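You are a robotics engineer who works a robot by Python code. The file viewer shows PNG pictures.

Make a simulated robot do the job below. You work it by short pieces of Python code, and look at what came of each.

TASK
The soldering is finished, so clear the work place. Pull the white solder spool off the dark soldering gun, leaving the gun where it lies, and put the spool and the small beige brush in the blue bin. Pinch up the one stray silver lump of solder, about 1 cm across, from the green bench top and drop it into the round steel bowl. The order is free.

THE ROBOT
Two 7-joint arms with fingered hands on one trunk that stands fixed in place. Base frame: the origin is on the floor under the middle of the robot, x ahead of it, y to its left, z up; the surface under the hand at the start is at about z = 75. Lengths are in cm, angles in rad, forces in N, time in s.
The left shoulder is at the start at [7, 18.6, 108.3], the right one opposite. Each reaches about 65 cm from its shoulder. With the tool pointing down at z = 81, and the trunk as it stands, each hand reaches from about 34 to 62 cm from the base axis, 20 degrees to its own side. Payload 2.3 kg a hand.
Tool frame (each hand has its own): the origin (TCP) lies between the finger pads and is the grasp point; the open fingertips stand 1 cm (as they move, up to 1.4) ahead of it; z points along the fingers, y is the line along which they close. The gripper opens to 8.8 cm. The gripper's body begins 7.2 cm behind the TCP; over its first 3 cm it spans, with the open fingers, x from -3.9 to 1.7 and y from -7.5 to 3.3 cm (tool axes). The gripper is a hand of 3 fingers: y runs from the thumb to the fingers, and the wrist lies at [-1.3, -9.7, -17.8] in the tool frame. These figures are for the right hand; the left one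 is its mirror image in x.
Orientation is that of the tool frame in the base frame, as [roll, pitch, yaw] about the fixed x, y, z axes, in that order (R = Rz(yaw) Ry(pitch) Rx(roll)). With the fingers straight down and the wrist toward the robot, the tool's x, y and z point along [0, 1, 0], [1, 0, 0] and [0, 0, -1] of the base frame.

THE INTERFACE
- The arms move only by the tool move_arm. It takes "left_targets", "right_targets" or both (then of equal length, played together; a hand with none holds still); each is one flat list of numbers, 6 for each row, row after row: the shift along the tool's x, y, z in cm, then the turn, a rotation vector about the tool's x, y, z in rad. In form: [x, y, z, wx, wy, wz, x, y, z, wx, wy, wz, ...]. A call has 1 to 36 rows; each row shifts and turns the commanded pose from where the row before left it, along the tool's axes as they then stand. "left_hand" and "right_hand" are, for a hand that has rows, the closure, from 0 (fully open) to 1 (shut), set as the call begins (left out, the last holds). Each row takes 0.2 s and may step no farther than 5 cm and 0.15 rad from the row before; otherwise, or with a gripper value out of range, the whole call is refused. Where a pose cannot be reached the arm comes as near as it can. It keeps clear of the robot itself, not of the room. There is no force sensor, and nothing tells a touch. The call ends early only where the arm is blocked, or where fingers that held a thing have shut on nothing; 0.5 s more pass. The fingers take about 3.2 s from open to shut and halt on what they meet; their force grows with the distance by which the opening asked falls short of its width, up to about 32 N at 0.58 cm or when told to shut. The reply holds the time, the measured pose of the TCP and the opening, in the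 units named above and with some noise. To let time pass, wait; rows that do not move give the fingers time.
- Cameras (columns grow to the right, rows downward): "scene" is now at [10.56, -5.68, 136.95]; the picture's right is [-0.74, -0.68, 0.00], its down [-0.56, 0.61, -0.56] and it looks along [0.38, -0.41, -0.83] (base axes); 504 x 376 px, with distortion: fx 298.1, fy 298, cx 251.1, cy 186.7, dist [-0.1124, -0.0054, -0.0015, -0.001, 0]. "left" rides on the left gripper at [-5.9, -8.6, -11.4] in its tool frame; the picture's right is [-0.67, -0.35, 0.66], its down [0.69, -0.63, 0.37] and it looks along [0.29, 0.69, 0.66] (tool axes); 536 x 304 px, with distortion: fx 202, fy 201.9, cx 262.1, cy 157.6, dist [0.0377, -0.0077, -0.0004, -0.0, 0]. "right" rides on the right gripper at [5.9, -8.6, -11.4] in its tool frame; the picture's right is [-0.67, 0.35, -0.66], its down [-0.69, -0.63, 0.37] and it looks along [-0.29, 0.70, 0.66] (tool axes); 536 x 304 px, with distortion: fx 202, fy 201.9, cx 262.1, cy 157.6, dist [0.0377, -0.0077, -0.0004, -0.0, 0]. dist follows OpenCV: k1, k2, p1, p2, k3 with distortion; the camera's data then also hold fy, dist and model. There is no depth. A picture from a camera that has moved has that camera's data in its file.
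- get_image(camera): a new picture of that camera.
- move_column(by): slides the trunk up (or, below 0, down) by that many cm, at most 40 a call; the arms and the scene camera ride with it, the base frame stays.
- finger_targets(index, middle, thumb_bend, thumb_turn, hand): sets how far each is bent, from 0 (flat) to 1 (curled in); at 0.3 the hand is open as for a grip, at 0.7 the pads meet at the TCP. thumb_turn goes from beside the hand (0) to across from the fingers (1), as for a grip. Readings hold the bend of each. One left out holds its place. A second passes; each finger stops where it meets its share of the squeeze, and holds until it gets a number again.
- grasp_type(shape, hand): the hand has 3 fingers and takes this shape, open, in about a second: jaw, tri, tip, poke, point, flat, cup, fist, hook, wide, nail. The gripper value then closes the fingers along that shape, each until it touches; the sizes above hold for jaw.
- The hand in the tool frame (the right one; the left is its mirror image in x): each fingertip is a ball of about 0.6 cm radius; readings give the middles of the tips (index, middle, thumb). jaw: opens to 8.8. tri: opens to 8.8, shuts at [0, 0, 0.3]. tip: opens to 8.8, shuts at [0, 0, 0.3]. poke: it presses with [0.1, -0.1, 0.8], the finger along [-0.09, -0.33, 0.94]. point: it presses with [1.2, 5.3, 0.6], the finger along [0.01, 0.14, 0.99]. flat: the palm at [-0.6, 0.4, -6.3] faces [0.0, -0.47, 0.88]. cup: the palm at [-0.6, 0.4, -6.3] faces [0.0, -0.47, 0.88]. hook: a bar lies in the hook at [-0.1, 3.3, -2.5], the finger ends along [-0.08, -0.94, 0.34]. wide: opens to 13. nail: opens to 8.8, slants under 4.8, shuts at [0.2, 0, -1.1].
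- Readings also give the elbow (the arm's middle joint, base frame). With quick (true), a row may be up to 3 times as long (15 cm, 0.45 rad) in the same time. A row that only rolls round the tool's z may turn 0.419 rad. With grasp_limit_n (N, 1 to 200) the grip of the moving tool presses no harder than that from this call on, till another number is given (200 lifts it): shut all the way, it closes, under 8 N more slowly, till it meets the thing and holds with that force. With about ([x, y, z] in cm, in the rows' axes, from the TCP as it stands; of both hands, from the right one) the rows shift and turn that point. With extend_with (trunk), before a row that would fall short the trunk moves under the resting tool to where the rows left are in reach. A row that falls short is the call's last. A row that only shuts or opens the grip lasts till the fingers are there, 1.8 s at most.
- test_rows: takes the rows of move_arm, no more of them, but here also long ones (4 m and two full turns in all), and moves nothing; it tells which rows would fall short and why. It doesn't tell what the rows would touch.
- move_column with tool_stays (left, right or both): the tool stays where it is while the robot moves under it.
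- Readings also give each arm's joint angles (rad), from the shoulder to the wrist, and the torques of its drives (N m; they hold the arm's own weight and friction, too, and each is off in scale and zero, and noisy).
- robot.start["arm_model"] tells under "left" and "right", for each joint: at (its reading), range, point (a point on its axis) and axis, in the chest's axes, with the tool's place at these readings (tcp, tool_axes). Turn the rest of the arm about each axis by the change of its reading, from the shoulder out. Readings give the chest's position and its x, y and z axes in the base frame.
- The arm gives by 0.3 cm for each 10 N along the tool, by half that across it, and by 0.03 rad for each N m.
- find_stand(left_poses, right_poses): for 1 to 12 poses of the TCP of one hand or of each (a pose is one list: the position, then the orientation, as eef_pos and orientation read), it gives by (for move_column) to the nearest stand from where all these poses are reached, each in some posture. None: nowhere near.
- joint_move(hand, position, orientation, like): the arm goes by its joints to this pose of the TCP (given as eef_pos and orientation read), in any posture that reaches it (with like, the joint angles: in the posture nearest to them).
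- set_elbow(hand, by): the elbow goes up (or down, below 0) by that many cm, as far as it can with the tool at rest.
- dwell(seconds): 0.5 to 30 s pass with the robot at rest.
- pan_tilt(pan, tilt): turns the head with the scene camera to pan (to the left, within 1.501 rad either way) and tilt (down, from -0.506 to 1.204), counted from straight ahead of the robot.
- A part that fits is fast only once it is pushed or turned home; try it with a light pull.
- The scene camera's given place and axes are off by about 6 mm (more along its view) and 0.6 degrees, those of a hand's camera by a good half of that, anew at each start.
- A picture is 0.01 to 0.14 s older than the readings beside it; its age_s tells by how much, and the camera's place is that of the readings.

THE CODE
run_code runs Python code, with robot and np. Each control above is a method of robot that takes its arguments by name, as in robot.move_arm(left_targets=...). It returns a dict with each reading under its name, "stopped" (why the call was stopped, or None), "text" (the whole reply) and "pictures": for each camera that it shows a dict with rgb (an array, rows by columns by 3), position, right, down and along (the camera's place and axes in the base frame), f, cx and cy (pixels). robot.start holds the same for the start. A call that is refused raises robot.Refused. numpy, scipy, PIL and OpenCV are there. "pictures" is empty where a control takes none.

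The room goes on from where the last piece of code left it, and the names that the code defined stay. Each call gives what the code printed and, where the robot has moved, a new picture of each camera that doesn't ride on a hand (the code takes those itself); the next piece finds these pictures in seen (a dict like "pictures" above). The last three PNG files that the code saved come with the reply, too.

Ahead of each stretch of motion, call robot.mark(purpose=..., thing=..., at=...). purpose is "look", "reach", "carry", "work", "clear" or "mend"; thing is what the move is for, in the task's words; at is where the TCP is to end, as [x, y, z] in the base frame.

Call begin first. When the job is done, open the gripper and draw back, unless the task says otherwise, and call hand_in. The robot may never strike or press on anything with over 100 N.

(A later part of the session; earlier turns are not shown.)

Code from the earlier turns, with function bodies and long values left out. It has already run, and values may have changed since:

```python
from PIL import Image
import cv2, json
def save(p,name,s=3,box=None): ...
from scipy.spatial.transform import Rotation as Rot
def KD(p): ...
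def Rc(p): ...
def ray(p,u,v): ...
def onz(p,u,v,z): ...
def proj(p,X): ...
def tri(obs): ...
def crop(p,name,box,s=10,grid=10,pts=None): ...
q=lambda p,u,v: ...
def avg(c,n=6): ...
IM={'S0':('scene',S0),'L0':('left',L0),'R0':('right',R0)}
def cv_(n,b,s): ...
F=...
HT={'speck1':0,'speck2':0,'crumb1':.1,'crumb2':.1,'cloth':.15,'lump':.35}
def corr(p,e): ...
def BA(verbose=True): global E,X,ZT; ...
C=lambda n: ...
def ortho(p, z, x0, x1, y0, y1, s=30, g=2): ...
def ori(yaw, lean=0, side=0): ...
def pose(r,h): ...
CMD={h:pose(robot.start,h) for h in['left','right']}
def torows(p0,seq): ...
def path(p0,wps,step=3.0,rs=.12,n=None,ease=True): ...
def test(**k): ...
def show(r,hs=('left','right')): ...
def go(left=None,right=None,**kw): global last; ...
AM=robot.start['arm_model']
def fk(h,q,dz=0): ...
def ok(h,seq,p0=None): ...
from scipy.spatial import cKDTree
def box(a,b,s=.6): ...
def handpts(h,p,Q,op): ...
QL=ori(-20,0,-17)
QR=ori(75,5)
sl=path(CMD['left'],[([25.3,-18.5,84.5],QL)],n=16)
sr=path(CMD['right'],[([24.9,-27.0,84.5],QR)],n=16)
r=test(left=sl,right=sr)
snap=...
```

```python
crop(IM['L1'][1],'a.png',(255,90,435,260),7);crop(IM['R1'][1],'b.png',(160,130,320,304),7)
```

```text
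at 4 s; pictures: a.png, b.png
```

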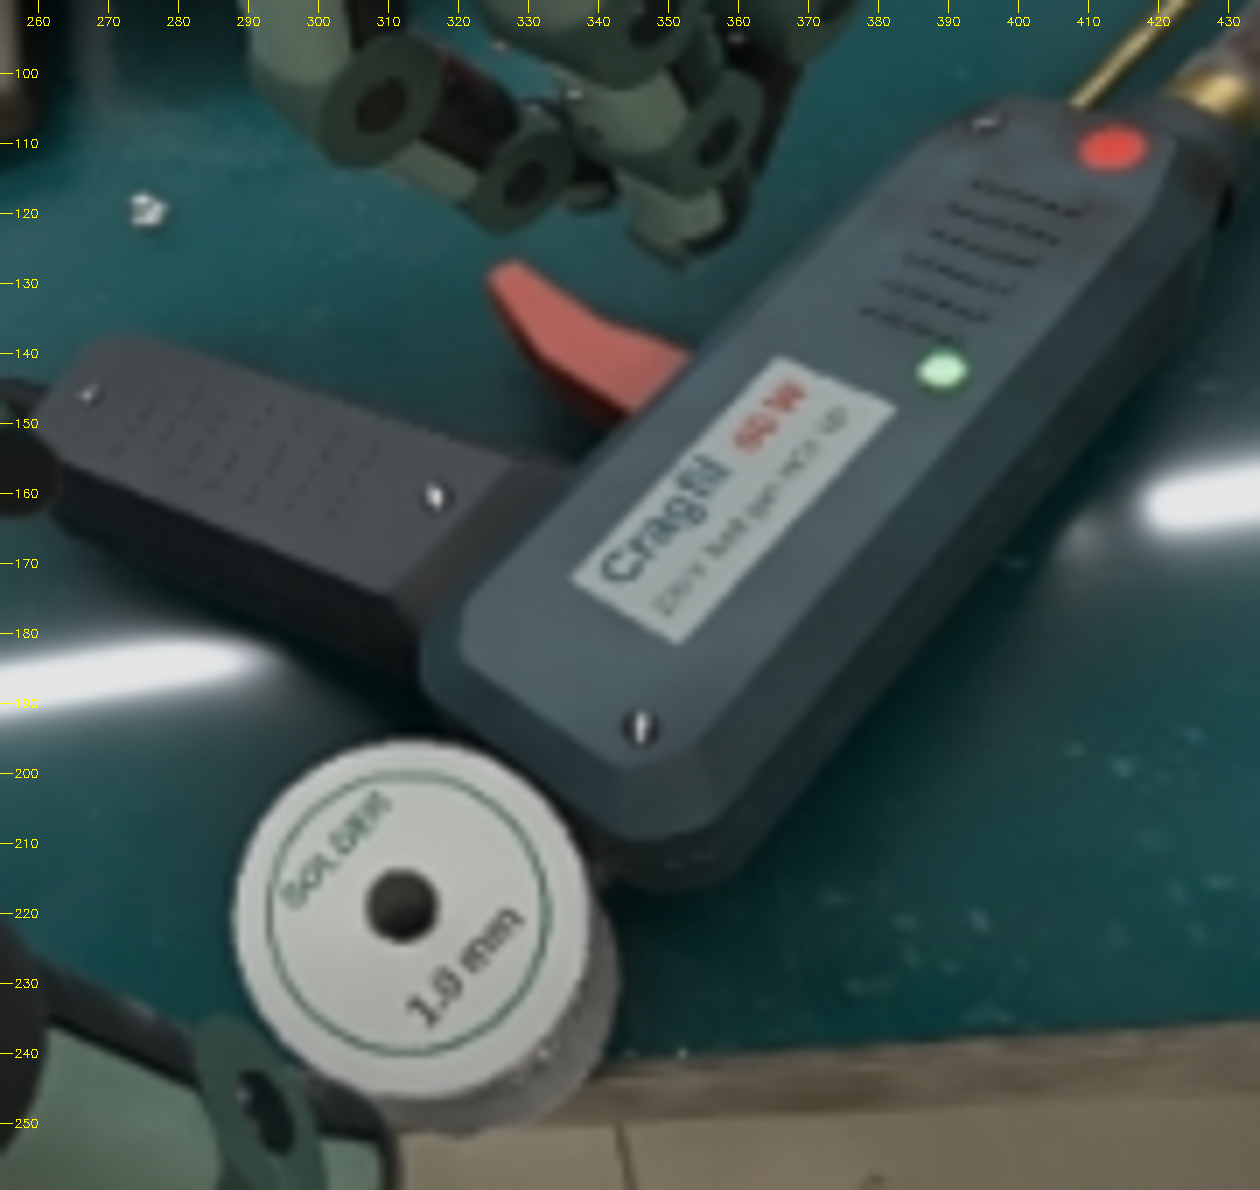

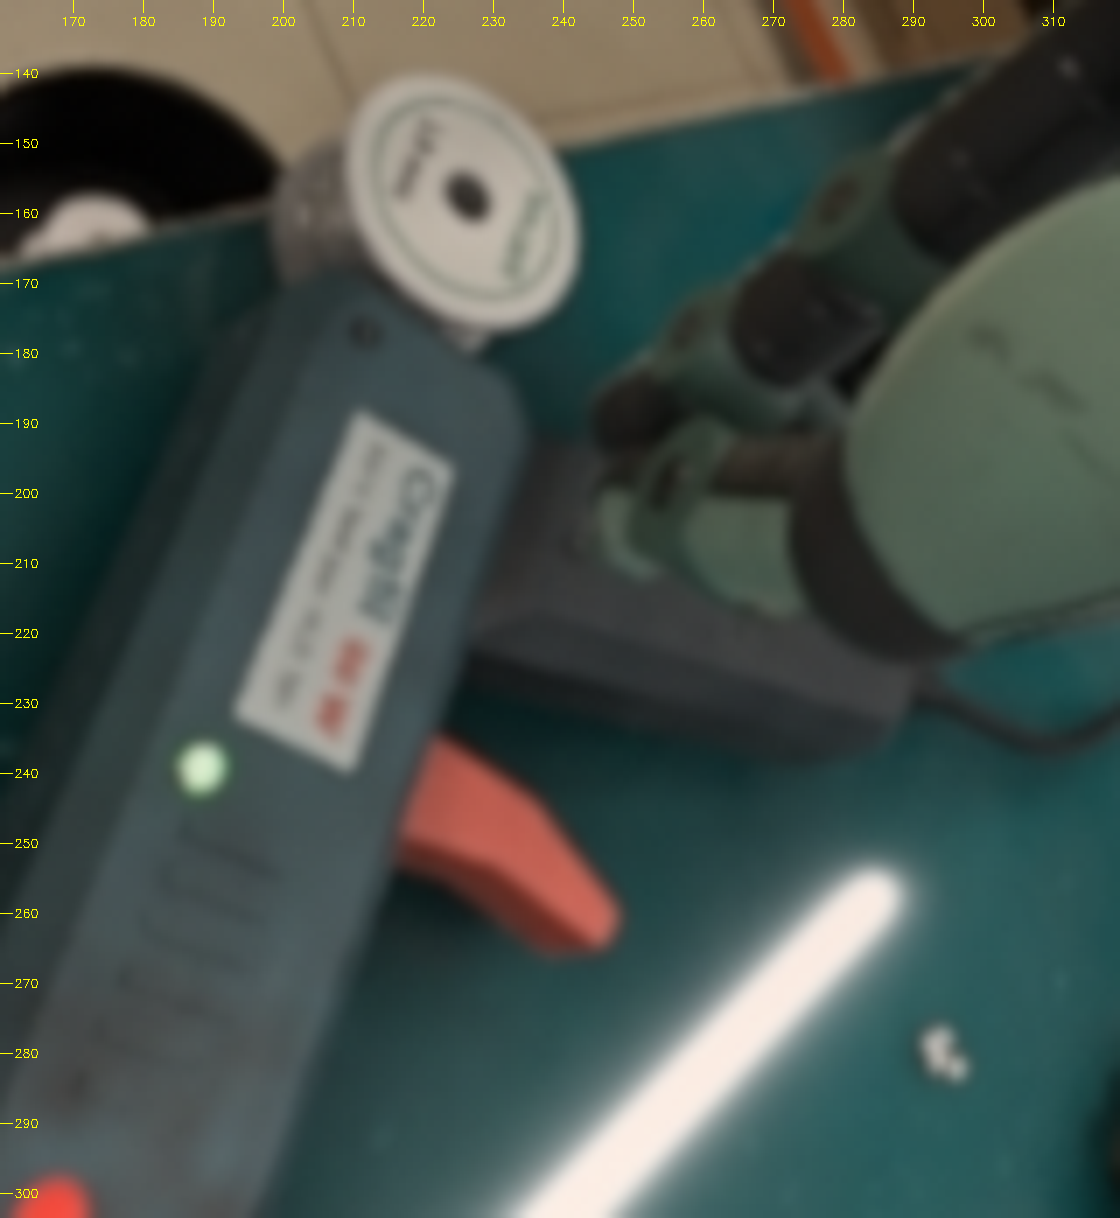

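```python
l1=cv_('L1',(255,90),7);r1=cv_('R1',(160,130),7);l13=cv_('L1',(0,0),3);r13=cv_('R1',(0,0),3)
for k,o in {'scr1':[l1(89,394)],'scr2':[l1(436,495)],'scr3':[l1(640,726),r1(364,331)],'scr4':[l1(986,121)],'led':[l1(942,370),r1(202,768)],
 'lab1':[l1(570,577),r1(456,467)],'lab2':[l1(778,355),r1(351,775)],'lab3':[l1(898,409),r1(232,715)],'lab4':[l1(677,645),r1(358,408)],
 'lump':[l1(147,212),r1(943,1055)],'hole':[l1(402,906),r1(466,196)],'crumb1':[l13(1047,193)]}.items(): F[k]+=o
F['sp3']=[l1(1122,767)] 
del F['sp3']
BA()
Image.fromarray(np.hstack([ortho(C(n),ZT,8,24,-40,-22,40) for n in['L1','R1']])).save('a.png')
Image.fromarray(np.hstack([ortho(C(n),X['hole'][2],20,32,-25,-15,45,1) for n in['L1','R1','R0']])).save('b.png')
```

```text
ZT 75.35943452973824 0.26111330018490364
{'scene': array([ 0.234, -0.067, -0.743,  0.006, -0.003, -0.001]), 'left': array([-0.097, -0.073,  0.89 , -0.002,  0.001,  0.003]), 'right': array([-0.005,  0.074, -0.28 , -0.002,  0.   , -0.004])}
pl_nl [ 73.23 -14.21  76.13] [0.39 0.18 0.41] [('S0', [0.1, -0.2]), ('L0', [-0.1, 0.0]), ('R0', [-0.1, 0.0])]
pl_nr [ 66.7  -20.42  76.32] [0.93 0.39 1.14] [('S0', [-0.0, 0.2]), ('L0', [-0.0, -0.1])]
pl_fr [ 70.6  -24.44  76.67] [0.37 0.19 0.4 ] [('S0', [-0.4, 0.3]), ('L0', [0.2, -0.0]), ('R0', [0.3, 0.0])]
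pl_fl [ 75.53 -17.97  78.08] [0.42 0.18 0.4 ] [('S0', [-0.2, 0.0]), ('L0', [0.1, 0.0]), ('R0', [0.1, 0.0])]
cloth [101.92 -22.97  75.5 ] [0.5  0.24 0.29] [('S0', [0.1, -0.3]), ('L0', [0.0, 0.0]), ('R0', [-0.3, -0.1])]
knob [ 91.76 -18.51  78.67] [0.67 0.22 0.47] [('S0', [-0.3, 0.1]), ('L0', [0.2, -0.2]), ('R0', [-0.1, 0.0])]
speck2 [ 53.79 -22.67  75.36] [0.17 0.16 0.28] [('S0', [0.1, -0.3]), ('L0', [-0.0, 0.2])]
scr1 [ 34.94 -23.45  78.4 ] [0.11 0.11 0.23] [('S0', [0.2, -0.0]), ('R0', [0.0, -0.1]), ('L1', [-0.0, 0.1])]
scr2 [ 27.97 -24.82  78.44] [0.07 0.1  0.22] [('S0', [0.0, -0.2]), ('R0', [-0.0, -0.1]), ('L1', [0.0, 0.0])]
scr3 [ 23.53 -23.31  78.44] [0.05 0.09 0.2 ] [('S0', [-0.1, 0.2]), ('R0', [-0.3, -0.0]), ('L1', [0.1, -0.1]), ('R1', [0.2, 0.4])]
scr4 [ 25.02 -33.84  78.45] [0.06 0.09 0.22] [('S0', [-0.8, 0.1]), ('R0', [0.1, -0.0]), ('L1', [0.3, -0.0])]
led [ 23.33 -29.64  78.49] [0.05 0.07 0.2 ] [('S0', [0.1, -0.1]), ('R0', [0.2, -0.1]), ('L1', [0.1, 0.0]), ('R1', [-0.1, -0.2])]
lab1 [ 25.51 -24.63  78.5 ] [0.06 0.09 0.2 ] [('S0', [-0.2, -0.3]), ('R0', [-0.2, 0.2]), ('L1', [-0.2, -0.1]), ('R1', [-0.2, 0.1])]
lab2 [ 25.24 -29.09  78.4 ] [0.05 0.08 0.2 ] [('S0', [-0.2, -0.4]), ('R0', [0.4, -0.0]), ('L1', [0.0, -0.0]), ('R1', [-0.3, -0.4])]
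lab3 [ 23.5  -28.95  78.39] [0.05 0.07 0.2 ] [('S0', [0.2, 0.3]), ('R0', [-0.0, -0.4]), ('L1', [0.1, -0.2]), ('R1', [-0.1, -0.0])]
lab4 [ 23.79 -24.51  78.47] [0.05 0.09 0.2 ] [('S0', [0.1, 0.1]), ('R0', [-0.3, -0.1]), ('L1', [0.0, -0.1]), ('R1', [0.1, 0.3])]
lump [ 40.35 -28.93  75.53] [0.12 0.1  0.22] [('S0', [0.1, 0.1]), ('R0', [0.3, -0.1]), ('L1', [0.5, -0.4]), ('R1', [0.2, -0.6])]
hole [ 24.68 -19.65  77.99] [0.06 0.11 0.2 ] [('S0', [0.1, 0.0]), ('R0', [-0.2, 0.1]), ('L1', [-0.1, -0.0]), ('R1', [0.2, 0.4])]
crumb1 [ 35.5  -36.21  75.64] [0.21 0.2  0.31] [('S0', [1.7, -0.2]), ('R0', [0.9, 2.2]), ('L1', [-19.7, 29.4])]
crumb2 [ 38.9  -37.55  75.47] [0.13 0.14 0.29] [('S0', [0.1, 0.4]), ('R0', [0.3, -0.1])]
at 4 s; pictures: a.png, b.png
```

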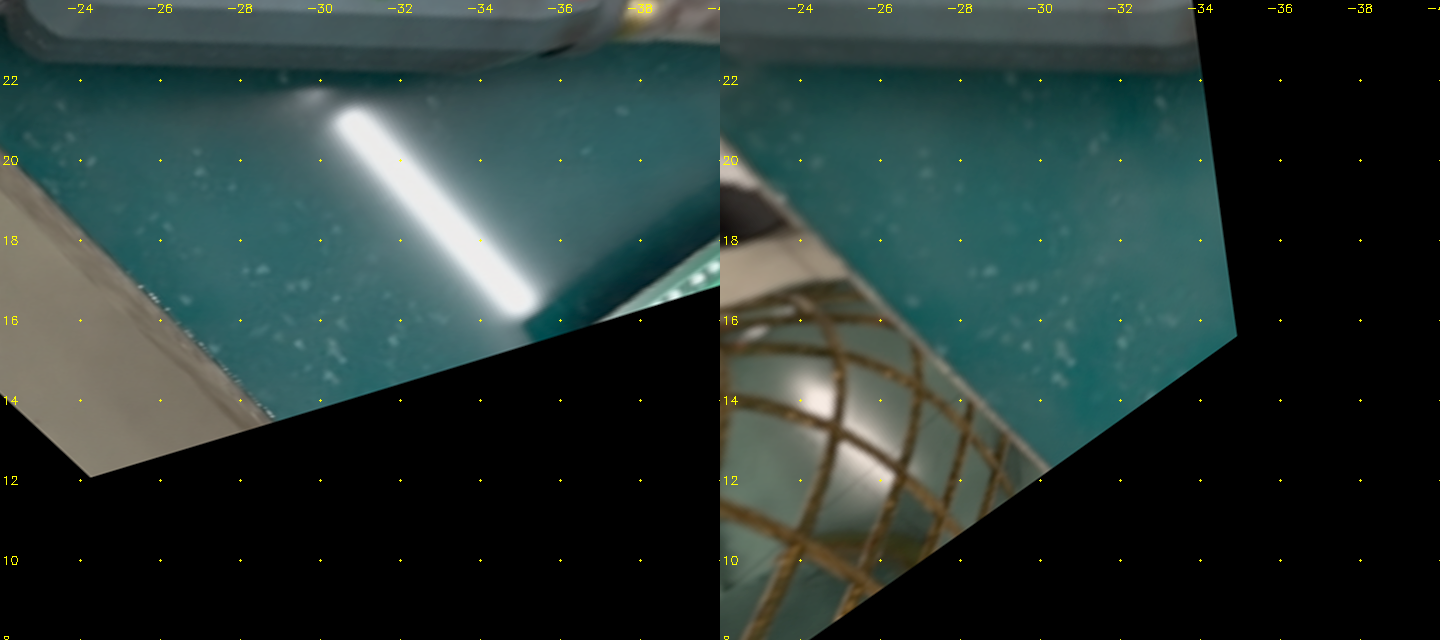

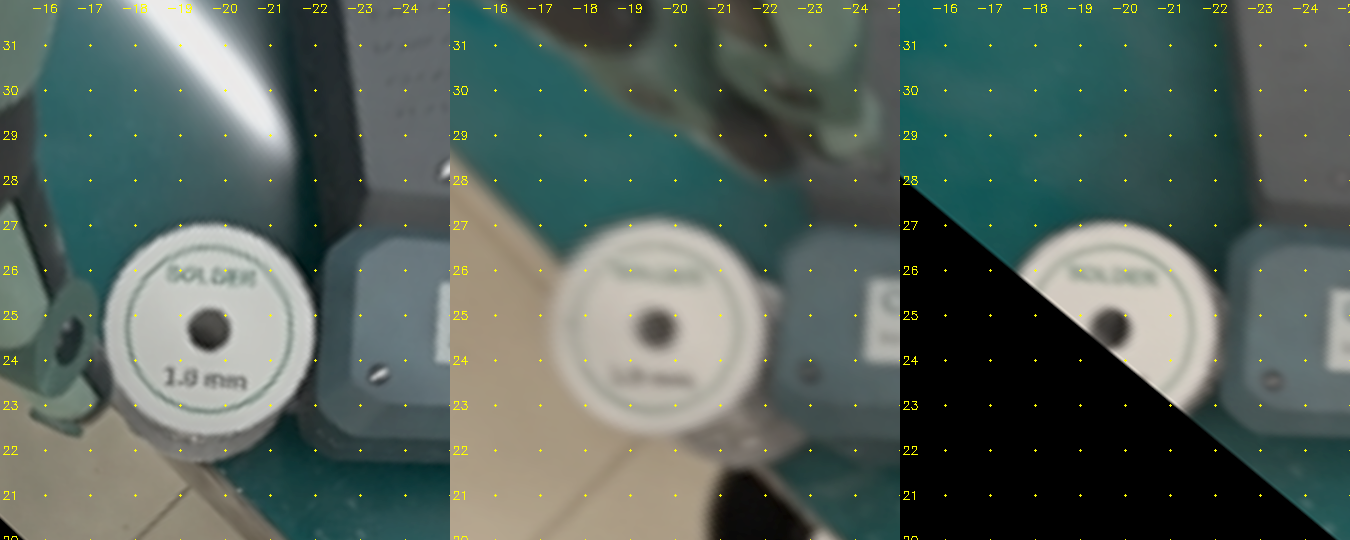

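```python
F['crumb2'].append(F['crumb1'].pop())
def from_ortho(n,z,x1,y1,s,px,py):
    u,v=proj(C(n),[x1-py/s,y1-px/s,z])[0];return (n,u,v)
for i,(a,b) in enumerate([((262,269),(268,272)),((287,344),(293,346)),((337,379),(342,380)),((197,155),(203,158))]):
    F['t%d'%i]=[from_ortho('L1',ZT,24,-22,40,*a),from_ortho('R1',ZT,24,-22,40,*b)];HT['t%d'%i]=0
BA()
tp=lambda r,h:pose(r,h)[1].apply(r[h+'_fingertips'])+pose(r,h)[0]
pts=np.vstack([tp(last,'left'),tp(last,'right')])
crop(C('L1'),'a.png',(210,80,400,290),5,pts=pts);crop(C('R1'),'b.png',(200,60,350,240),6,pts=pts)
```

```text
ZT 75.24725012534377 0.20336288389575372
{'scene': array([ 0.262, -0.075, -0.697,  0.006, -0.003, -0.001]), 'left': array([-0.094, -0.12 ,  0.877, -0.004,  0.001,  0.003]), 'right': array([-0.006,  0.098, -0.242, -0.003,  0.   , -0.004])}
pl_nl [ 73.32 -14.24  76.03] [0.39 0.17 0.4 ] [('S0', [0.0, -0.1]), ('L0', [-0.0, 0.0]), ('R0', [-0.1, 0.0])]
pl_nr [ 66.75 -20.47  76.25] [0.93 0.38 1.13] [('S0', [-0.0, 0.1]), ('L0', [-0.0, -0.1])]
pl_fr [ 70.68 -24.49  76.57] [0.36 0.19 0.39] [('S0', [-0.4, 0.3]), ('L0', [0.2, 0.0]), ('R0', [0.3, 0.0])]
pl_fl [ 75.63 -18.01  77.98] [0.41 0.18 0.39] [('S0', [-0.2, 0.0]), ('L0', [0.1, 0.0]), ('R0', [0.1, 0.0])]
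cloth [102.07 -23.01  75.38] [0.42 0.24 0.23] [('S0', [0.1, -0.3]), ('L0', [0.1, -0.0]), ('R0', [-0.3, -0.2])]
knob [ 91.94 -18.55  78.53] [0.65 0.22 0.46] [('S0', [-0.4, 0.1]), ('L0', [0.3, -0.2]), ('R0', [-0.1, 0.1])]
speck2 [ 53.85 -22.75  75.25] [0.14 0.14 0.23] [('S0', [0.2, -0.3]), ('L0', [-0.1, 0.2])]
scr1 [ 34.93 -23.48  78.41] [0.1  0.1  0.23] [('S0', [0.2, -0.0]), ('R0', [0.0, -0.1]), ('L1', [0.0, 0.0])]
scr2 [ 27.96 -24.85  78.45] [0.07 0.09 0.22] [('S0', [0.1, -0.2]), ('R0', [-0.0, -0.1]), ('L1', [0.0, 0.1])]
scr3 [ 23.54 -23.35  78.46] [0.05 0.08 0.2 ] [('S0', [-0.1, 0.2]), ('R0', [-0.3, -0.0]), ('L1', [0.0, -0.1]), ('R1', [0.1, 0.4])]
scr4 [ 25.02 -33.85  78.5 ] [0.05 0.09 0.22] [('S0', [-0.8, 0.1]), ('R0', [0.1, 0.0]), ('L1', [0.2, -0.0])]
led [ 23.33 -29.66  78.53] [0.05 0.06 0.19] [('S0', [0.1, -0.1]), ('R0', [0.2, -0.0]), ('L1', [-0.0, 0.0]), ('R1', [-0.1, -0.2])]
lab1 [ 25.51 -24.66  78.51] [0.05 0.08 0.2 ] [('S0', [-0.2, -0.3]), ('R0', [-0.2, 0.2]), ('L1', [-0.3, -0.1]), ('R1', [-0.2, 0.1])]
lab2 [ 25.23 -29.11  78.43] [0.05 0.07 0.2 ] [('S0', [-0.2, -0.5]), ('R0', [0.4, 0.0]), ('L1', [0.0, -0.0]), ('R1', [-0.4, -0.4])]
lab3 [ 23.5  -28.97  78.43] [0.05 0.06 0.2 ] [('S0', [0.2, 0.3]), ('R0', [-0.0, -0.3]), ('L1', [-0.0, -0.2]), ('R1', [-0.2, -0.1])]
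lab4 [ 23.8  -24.54  78.49] [0.05 0.08 0.2 ] [('S0', [0.1, 0.1]), ('R0', [-0.3, -0.1]), ('L1', [-0.0, -0.1]), ('R1', [0.0, 0.3])]
lump [ 40.36 -28.95  75.49] [0.11 0.09 0.21] [('S0', [0.1, 0.2]), ('R0', [0.4, -0.2]), ('L1', [0.5, -0.3]), ('R1', [0.2, -0.4])]
hole [ 24.68 -19.68  77.98] [0.06 0.1  0.2 ] [('S0', [0.1, 0.0]), ('R0', [-0.2, 0.1]), ('L1', [-0.2, -0.1]), ('R1', [0.1, 0.4])]
crumb1 [ 35.81 -35.97  75.36] [0.1  0.11 0.24] [('S0', [0.0, 0.4]), ('R0', [0.2, -0.0])]
crumb2 [ 38.7  -37.91  75.51] [0.2  0.19 0.26] [('S0', [1.6, -0.0]), ('R0', [1.2, 1.7]), ('L1', [-29.6, 19.2])]
t0 [ 17.25 -28.67  75.22] [0.07 0.06 0.21] [('L1', [0.2, 0.1]), ('R1', [0.3, 0.1])]
t1 [ 15.38 -29.3   75.23] [0.07 0.06 0.21] [('L1', [0.0, 0.0]), ('R1', [0.0, 0.0])]
t2 [ 14.51 -30.53  75.28] [0.08 0.06 0.21] [('L1', [-0.2, -0.1]), ('R1', [-0.2, -0.1])]
t3 [ 20.12 -27.03  75.22] [0.06 0.07 0.21] [('L1', [0.2, 0.1]), ('R1', [0.3, 0.1])]
at 4 s; pictures: a.png, b.png
```

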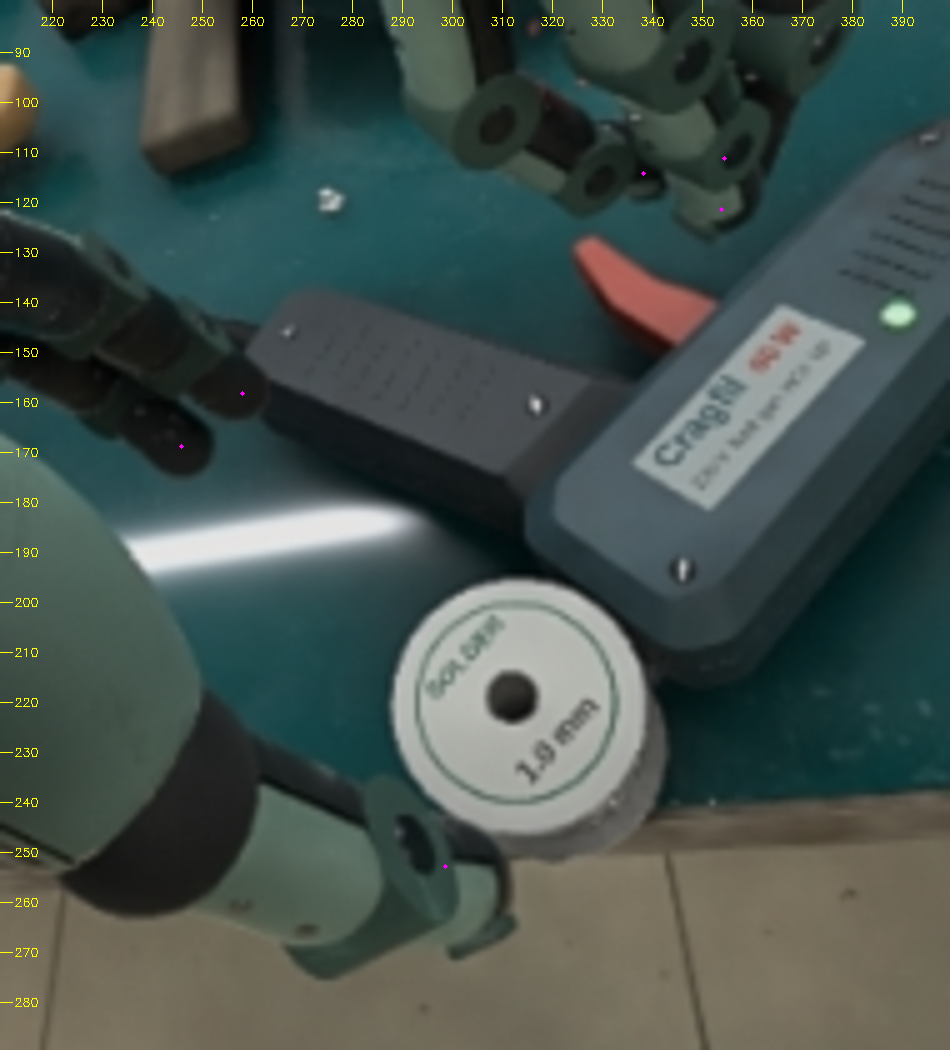

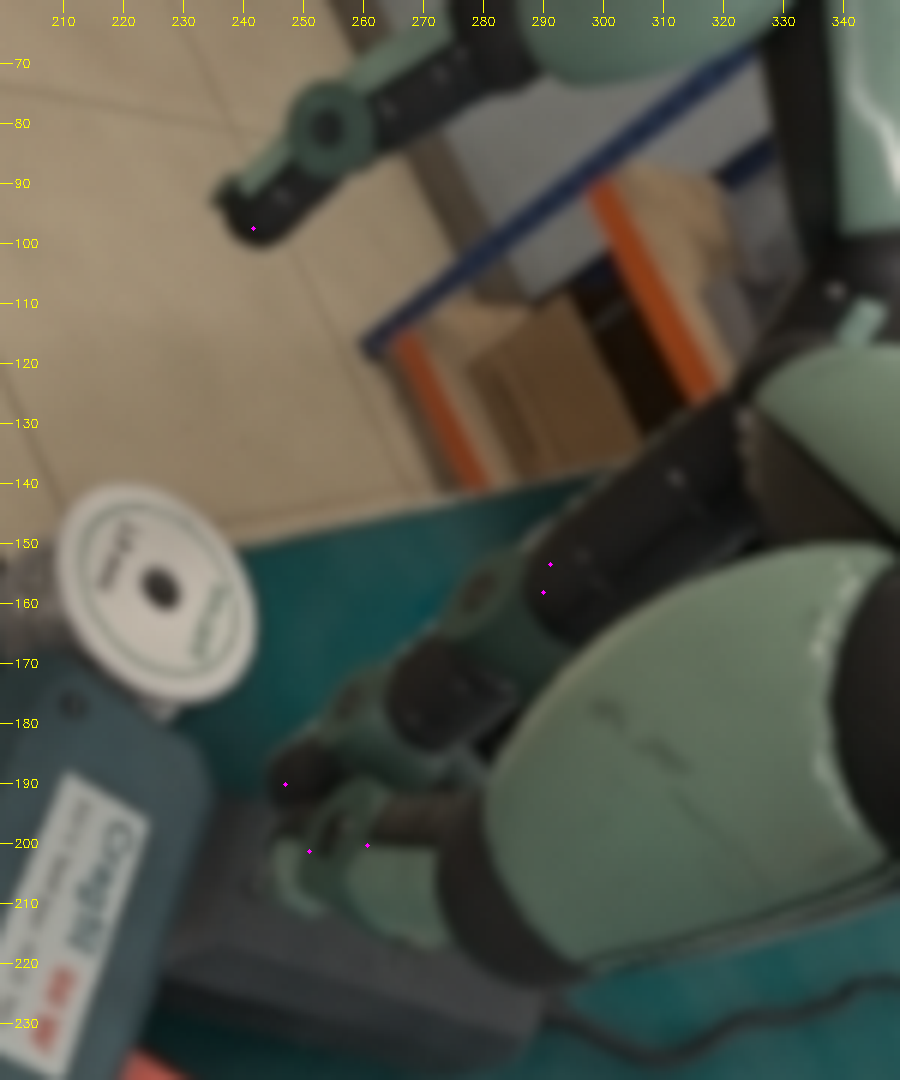

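```python
F['crumb2'].pop();BA(False);print(X['hole'],X['lump'],X['lab1'])
pl=np.array([X['hole'][0],X['hole'][1],77.05])-QL.apply([.1,0,.32])-[.06,.13,-.05];print(pl)
pr=np.array([24.6,-26.75,79.1])
sl=path(CMD['left'],[(pl+[0,.15,3],QL),(pl,QL)],n=7);sr=path(CMD['right'],[(pr+[0,0,1.2],QR)],n=4)
sr+=path(sr[-1],[(pr,QR)],n=3)
r=test(left=sl,right=sr)
if 'short' not in r['text']:
    robot.mark(purpose='reach',thing='white solder spool (left hand) and dark soldering gun (right hand steadies it)',at=pl.round(1).tolist())
    go(left=sl,right=sr,left_hand=.27)
    snap(2,n=3)
    save(IM['L2'][1],'b.png');save(IM['R2'][1],'c.png')
```

```text
ZT 75.14833687852405 0.1998992111063915
{'scene': array([ 0.342, -0.075, -0.497,  0.005, -0.004,  0.   ]), 'left': array([-0.102, -0.072,  0.911, -0.002,  0.002,  0.005]), 'right': array([-0.019,  0.109, -0.209, -0.002, -0.   , -0.003])}
[ 24.68720983 -19.66524833  77.95140438] [ 40.36146657 -28.9515154   75.43588856] [ 25.51300217 -24.64811337  78.46763753]
[ 24.62650133 -19.79719493  77.43525469]
every row is in reach
left fingertips at the last pose, as now bent (base frame): [[28.2, -21.6, 77.3], [28.7, -20.3, 76.8], [20.7, -18.4, 77.1]]
right fingertips at the last pose, as now bent (base frame): [[23.9, -26.5, 78.8], [25.3, -26.7, 78.8], [24.3, -27.3, 78.9]]
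t 6.3 stopped None chest [0.2, -0.23, 108.42]
left [ 24.55 -19.6   77.43] err [-0.08  0.2  -0.01] [-0.003  0.005 -0.004] open 6.41 elbow [25.85, 7.67, 101.51] 
  tips [[-0.46, 3.83, 0.42], [0.86, 3.85, 0.33], [-0.02, -3.81, 0.11]] [0.41, 0.41, 0.41, 0.99] 
  q [1.278, -0.4, 1.101, 1.627, 0.518, 1.237, -0.995] tau [3.41, -1.96, 2.54, 1.0, -0.37, 0.01, 0.03]
right [ 24.32 -26.6   79.06] err [-0.28  0.15 -0.04] [ 0.004 -0.001 -0.003] open 0.01 elbow [23.63, -32.06, 116.93] 
  tips [[0.64, -0.15, 0.17], [-0.94, -0.03, 0.21], [-0.15, -0.36, 0.07]] [0.71, 0.72, 0.71, 1.0] 
  q [2.147, 0.576, -0.586, 2.03, -2.009, 0.934, -0.106] tau [3.41, -1.44, 0.04, -0.49, 0.01, 0.32, 0.0]
at 6 s; pictures: scene, b.png, c.png
```

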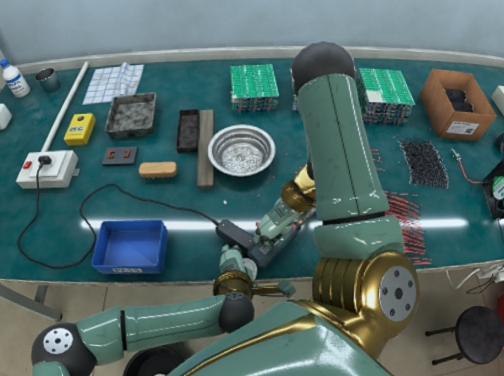

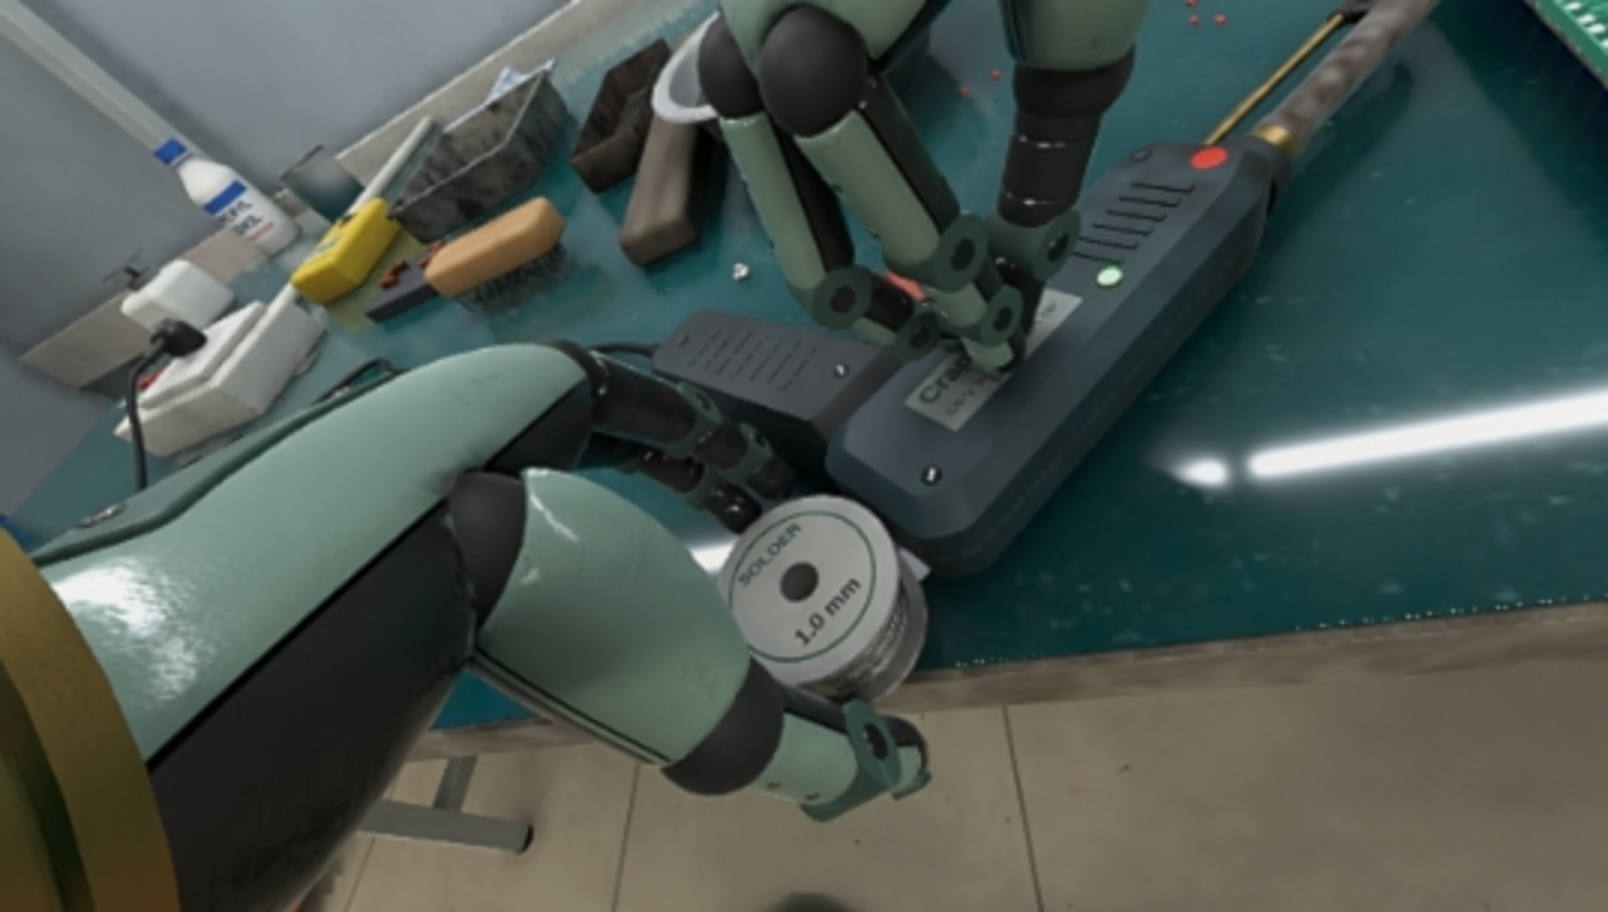

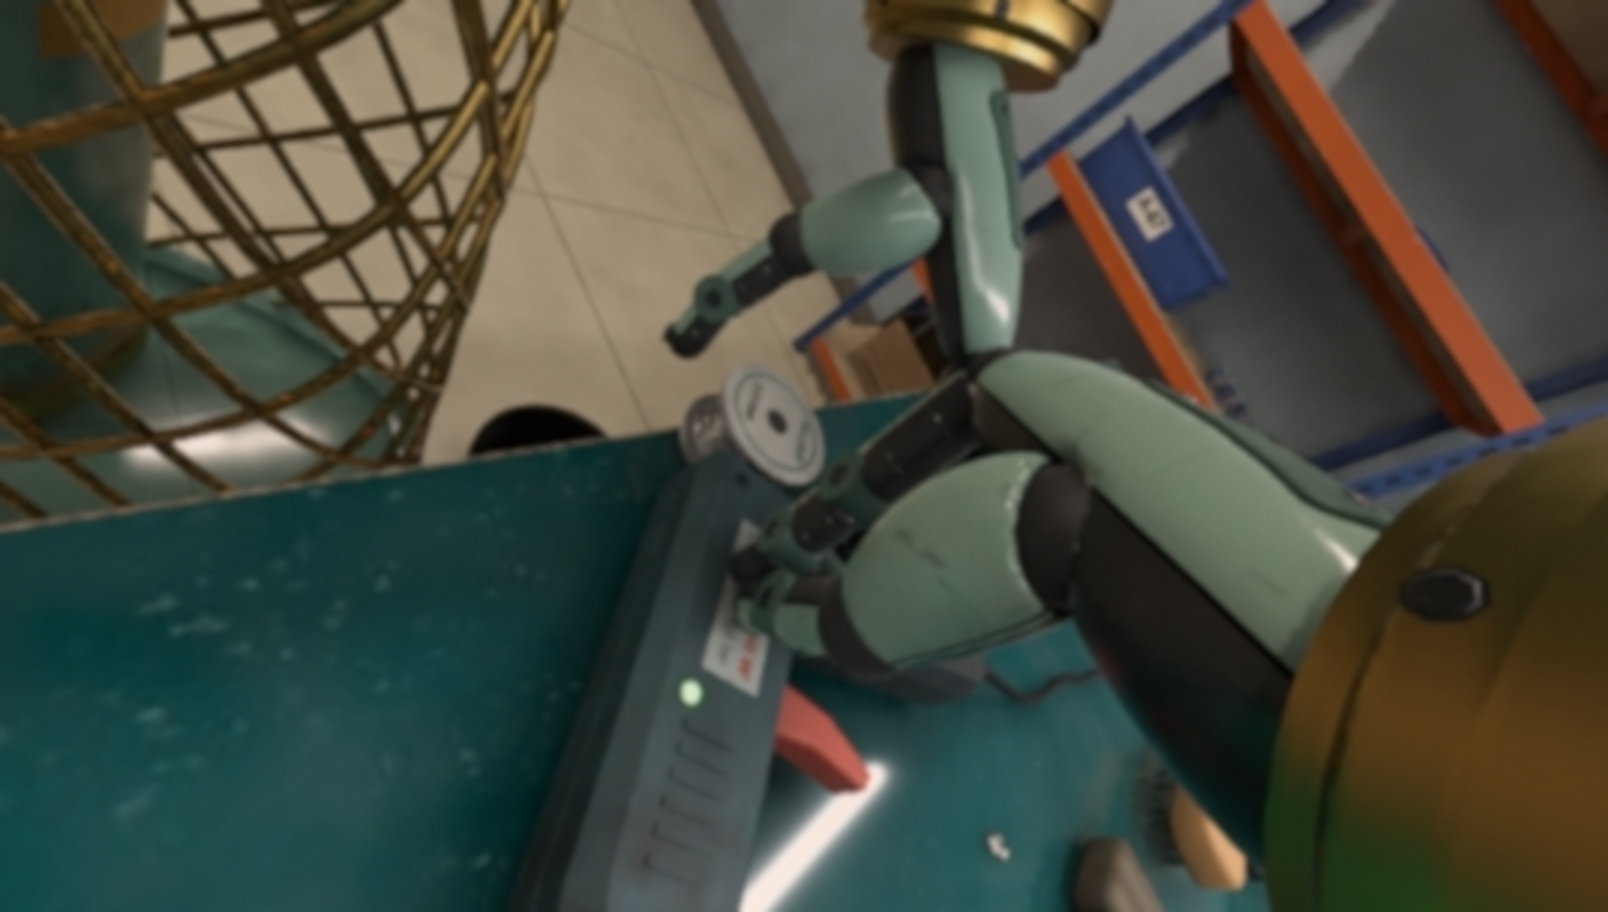

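```python
l2=cv_('L2',(0,0),3);r2=cv_('R2',(0,0),3)
for k,o in {'scr1':[l2(683,340)],'scr2':[l2(840,370)],'scr3':[l2(931,474),r2(742,480)],'led':[l2(1109,276),r2(691,692)],'lump':[l2(740,271),r2(998,847)],'hole':[l2(799,581),r2(778,420)],'lab4':[l2(955,431)],'lab1':[l2(904,402)]}.items(): F[k]+=o
BA()
p,Q=pose(last,'left');print('spool mid in left tool',Q.inv().apply(X['hole']-[0,0,.9]-p));print(tp(last,'left'),tp(last,'right'))
```

```text
ZT 75.08535068224042 0.18513437243129477
{'scene': array([ 0.276, -0.068, -0.496,  0.004, -0.003, -0.001]), 'left': array([-0.064, -0.072,  0.89 , -0.004,  0.002,  0.007]), 'right': array([-0.038,  0.018, -0.229, -0.004, -0.001, -0.006])}
pl_nl [ 73.07 -14.19  76.04] [0.37 0.15 0.39] [('S0', [0.0, -0.2]), ('L0', [-0.0, 0.1]), ('R0', [-0.1, 0.0])]
pl_nr [ 66.51 -20.38  76.27] [0.9  0.36 1.11] [('S0', [-0.0, 0.2]), ('L0', [-0.0, -0.1])]
pl_fr [ 70.39 -24.39  76.62] [0.34 0.17 0.38] [('S0', [-0.4, 0.3]), ('L0', [0.2, -0.0]), ('R0', [0.2, 0.0])]
pl_fl [ 75.33 -17.94  78.01] [0.39 0.16 0.39] [('S0', [-0.1, 0.0]), ('L0', [0.1, 0.1]), ('R0', [0.1, 0.0])]
cloth [101.85 -22.97  75.24] [0.37 0.22 0.22] [('S0', [0.2, -0.3]), ('L0', [-0.1, 0.2]), ('R0', [-0.2, 0.0])]
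knob [ 91.47 -18.49  78.59] [0.62 0.2  0.44] [('S0', [-0.2, 0.0]), ('L0', [0.2, -0.1]), ('R0', [-0.0, 0.0])]
speck2 [ 53.74 -22.69  75.1 ] [0.12 0.12 0.22] [('S0', [0.3, -0.1]), ('L0', [-0.1, 0.1])]
scr1 [ 34.88 -23.44  78.37] [0.08 0.07 0.19] [('S0', [0.3, -0.1]), ('R0', [0.1, 0.0]), ('L1', [-0.1, 0.2]), ('L2', [-0.0, 0.0])]
scr2 [ 27.94 -24.79  78.37] [0.06 0.06 0.18] [('S0', [0.0, -0.1]), ('R0', [-0.1, -0.1]), ('L1', [-0.2, 0.3]), ('L2', [0.3, -0.2])]
scr3 [ 23.51 -23.3   78.35] [0.05 0.06 0.17] [('S0', [-0.1, 0.2]), ('R0', [-0.1, -0.1]), ('L1', [-0.0, 0.1]), ('R1', [0.1, 0.7]), ('L2', [0.3, 0.1]), ('R2', [0.5, -0.2])]
scr4 [ 24.98 -33.85  78.35] [0.05 0.08 0.21] [('S0', [-0.6, -0.0]), ('R0', [0.1, 0.2]), ('L1', [0.0, -0.0])]
led [ 23.29 -29.64  78.42] [0.04 0.05 0.17] [('S0', [0.2, -0.1]), ('R0', [0.3, 0.0]), ('L1', [-0.2, -0.0]), ('R1', [-0.5, 0.2]), ('L2', [-0.1, -0.0]), ('R2', [0.0, -0.5])]
lab1 [ 25.46 -24.62  78.42] [0.05 0.06 0.18] [('S0', [-0.1, -0.3]), ('R0', [-0.3, 0.3]), ('L1', [-0.2, 0.1]), ('R1', [-0.4, 0.3]), ('L2', [-0.3, -0.2])]
lab2 [ 25.19 -29.07  78.36] [0.05 0.05 0.18] [('S0', [-0.1, -0.5]), ('R0', [0.3, 0.1]), ('L1', [-0.2, -0.1]), ('R1', [-0.5, -0.4])]
lab3 [ 23.46 -28.93  78.35] [0.04 0.05 0.18] [('S0', [0.4, 0.3]), ('R0', [-0.1, -0.3]), ('L1', [-0.2, -0.3]), ('R1', [-0.3, -0.0])]
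lab4 [ 23.76 -24.48  78.4 ] [0.05 0.06 0.18] [('S0', [0.1, 0.2]), ('R0', [-0.3, -0.2]), ('L1', [-0.1, 0.1]), ('R1', [-0.0, 0.4]), ('L2', [0.0, -0.2])]
lump [ 40.41 -28.95  75.36] [0.09 0.07 0.18] [('S0', [-0.0, -0.2]), ('R0', [0.8, -0.2]), ('L1', [0.2, -0.2]), ('R1', [-0.0, 0.1]), ('L2', [0.6, 0.1]), ('R2', [0.2, -1.2])]
hole [ 24.64 -19.63  77.95] [0.05 0.07 0.17] [('S0', [0.1, 0.1]), ('R0', [-0.2, 0.0]), ('L1', [-0.2, 0.1]), ('R1', [0.3, 0.4]), ('L2', [0.2, 0.0]), ('R2', [0.1, -0.0])]
crumb1 [ 35.81 -35.94  75.2 ] [0.09 0.11 0.22] [('S0', [0.0, 0.3]), ('R0', [0.2, -0.0])]
crumb2 [ 38.94 -37.58  75.2 ] [0.11 0.12 0.22] [('S0', [0.1, 0.4]), ('R0', [0.2, -0.1])]
t0 [ 17.2  -28.62  75.08] [0.05 0.05 0.19] [('L1', [0.2, 0.1]), ('R1', [0.3, 0.2])]
t1 [ 15.31 -29.25  75.08] [0.05 0.05 0.19] [('L1', [0.1, 0.0]), ('R1', [0.1, 0.1])]
t2 [ 14.44 -30.49  75.12] [0.05 0.05 0.19] [('L1', [-0.2, -0.0]), ('R1', [-0.2, -0.1])]
t3 [ 20.08 -26.98  75.09] [0.05 0.06 0.19] [('L1', [0.2, 0.2]), ('R1', [0.2, 0.2])]
spool mid in left tool [0.11289604 0.09604157 0.36538617]
[[ 27.96603416 -21.42152018  77.16604009]
 [ 28.42076268 -20.21411637  76.87227484]
 [ 20.94664214 -18.36173366  77.32460264]] [[ 23.66686131 -26.56716965  78.8774294 ]
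 [ 25.22578903 -26.8523813   78.84916853]
 [ 24.37486581 -26.97954823  78.96033616]]
at 6 s; pictures: none, as the robot has not moved
```

```python
robot.mark(purpose='reach',thing='white solder spool',at=pl.round(1).tolist())
sr=path(CMD['right'],[(pr-[0,0,.3],QR)],n=4)
go(left=[CMD['left']]*4,right=sr,left_hand=1.0,grasp_limit_n=24)
snap(3,('left','right'),n=2)
crop(IM['L3'][1],'b.png',(150,60,420,304),4,20);crop(IM['R3'][1],'c.png',(170,40,370,290),4,20)
```

```text
t 8.8 stopped None chest [0.28, -0.16, 108.32]
left [ 24.66 -19.64  77.34] err [ 0.03  0.16 -0.1 ] [-0.005  0.005 -0.005] open 3.47 elbow [26.0, 7.71, 101.17] 
  tips [[-0.62, 2.59, 0.33], [1.0, 2.65, 0.27], [-0.14, -2.43, 0.19]] [0.52, 0.52, 0.55, 1.0] 
  q [1.274, -0.405, 1.098, 1.62, 0.518, 1.237, -0.995] tau [3.51, -2.09, 2.9, 1.31, 0.01, 0.01, -0.05]
right [ 24.41 -26.56  79.06] err [-0.19  0.19  0.26] [ 0.001 -0.003 -0.003] open 0.01 elbow [23.4, -32.26, 116.4] 
  tips [[0.71, -0.13, 0.27], [-1.03, 0.14, 0.15], [-0.21, -0.23, -0.09]] [0.71, 0.72, 0.66, 1.0] 
  q [2.14, 0.583, -0.579, 2.021, -2.009, 0.937, -0.11] tau [1.61, -0.97, -1.31, -1.47, 0.09, -0.83, -0.05]
at 9 s; pictures: scene, b.png, c.png
```

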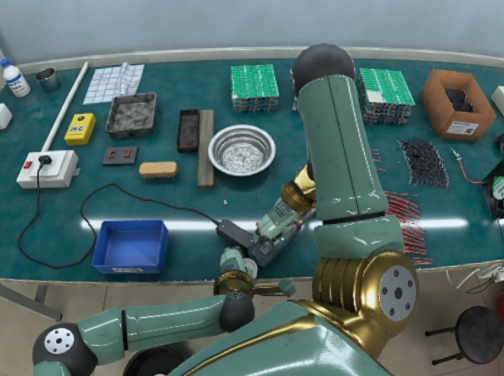

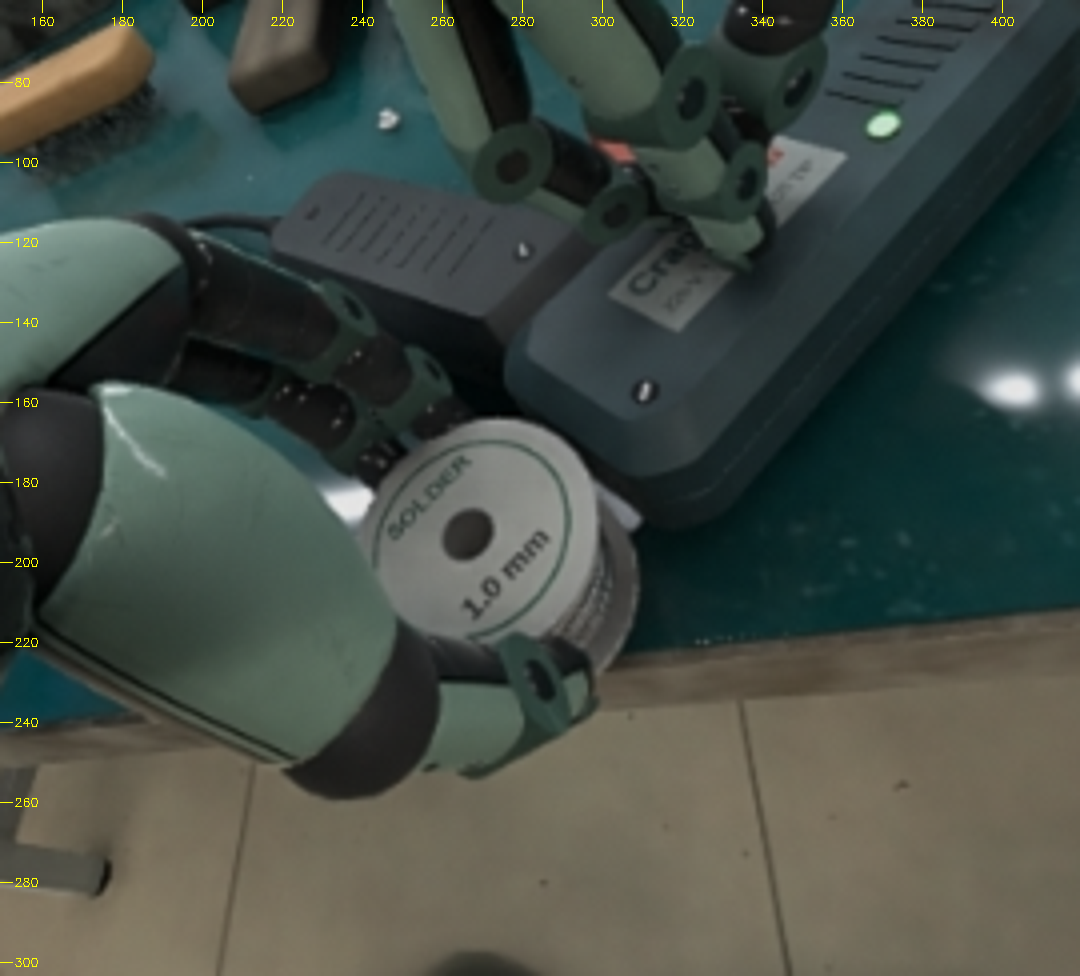

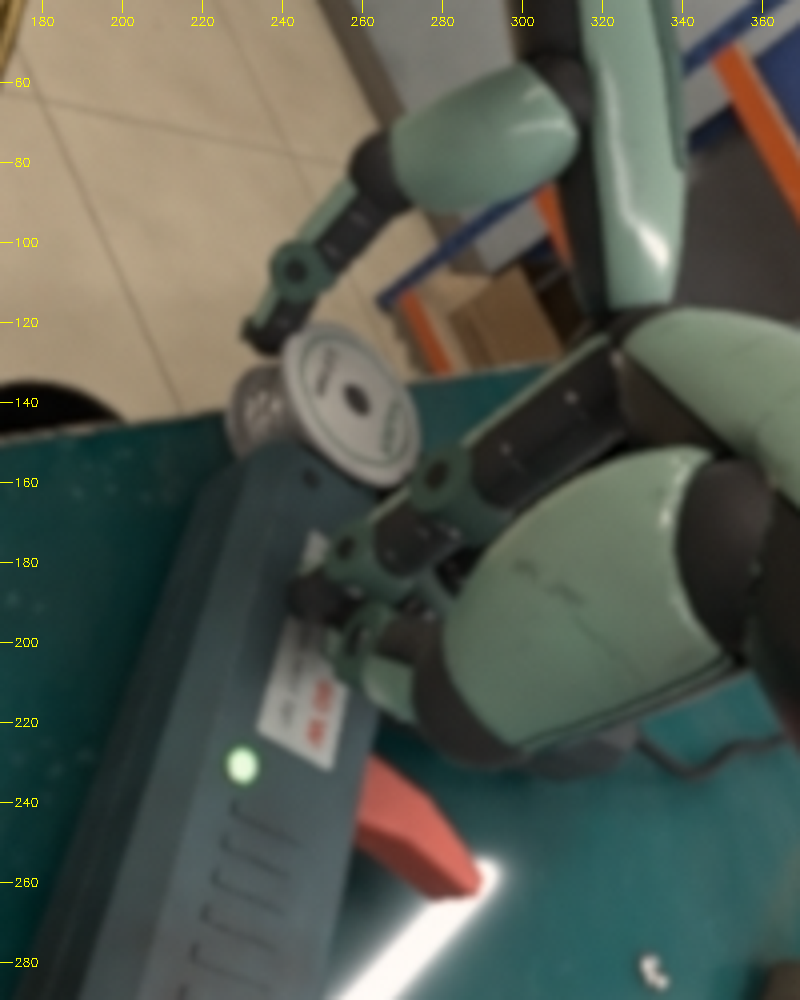

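```python
robot.mark(purpose='work',thing='white solder spool: pull it off the soldering gun',at=(pl+[0,0,3.2]).round(1).tolist())
go(left=[(pl+[0,0,z],QL) for z in(.25,.55,.9,1.3,1.75,2.2,2.7,3.2)])
show(last,['right'])
snap(4,('left','right'),n=3)
crop(IM['L4'][1],'b.png',(150,60,420,304),4,20);crop(IM['R4'][1],'c.png',(170,40,370,290),4,20)
```

```text
t 10.8 stopped None chest [0.35, -0.1, 108.24]
left [ 24.56 -19.59  80.59] err [-0.07  0.21 -0.05] [-0.003  0.005 -0.004] open 3.41 elbow [26.62, 8.52, 101.0] 
  tips [[-0.53, 2.56, 0.29], [0.86, 2.53, 0.24], [0.0, -2.57, 0.23]] [0.52, 0.52, 0.55, 1.0] 
  q [1.255, -0.356, 1.26, 1.703, 0.534, 1.363, -1.127] tau [3.52, -2.11, 3.08, 0.94, -0.56, -0.03, 0.11]
t 10.8 stopped None chest [0.35, -0.1, 108.24]
right [ 24.43 -26.57  79.08] err [-0.17  0.18  0.28] [ 0.001 -0.003 -0.003] open 0.01 elbow [23.4, -32.26, 116.4] 
  tips [[0.67, 0.13, 0.31], [-0.9, 0.11, 0.33], [-0.28, -0.43, -0.01]] [0.7, 0.72, 0.66, 1.0] 
  q [2.142, 0.579, -0.585, 2.021, -2.011, 0.941, -0.106] tau [2.13, -0.9, -1.33, -1.0, 0.09, -1.0, -0.06]
at 11 s; pictures: scene, b.png, c.png
```

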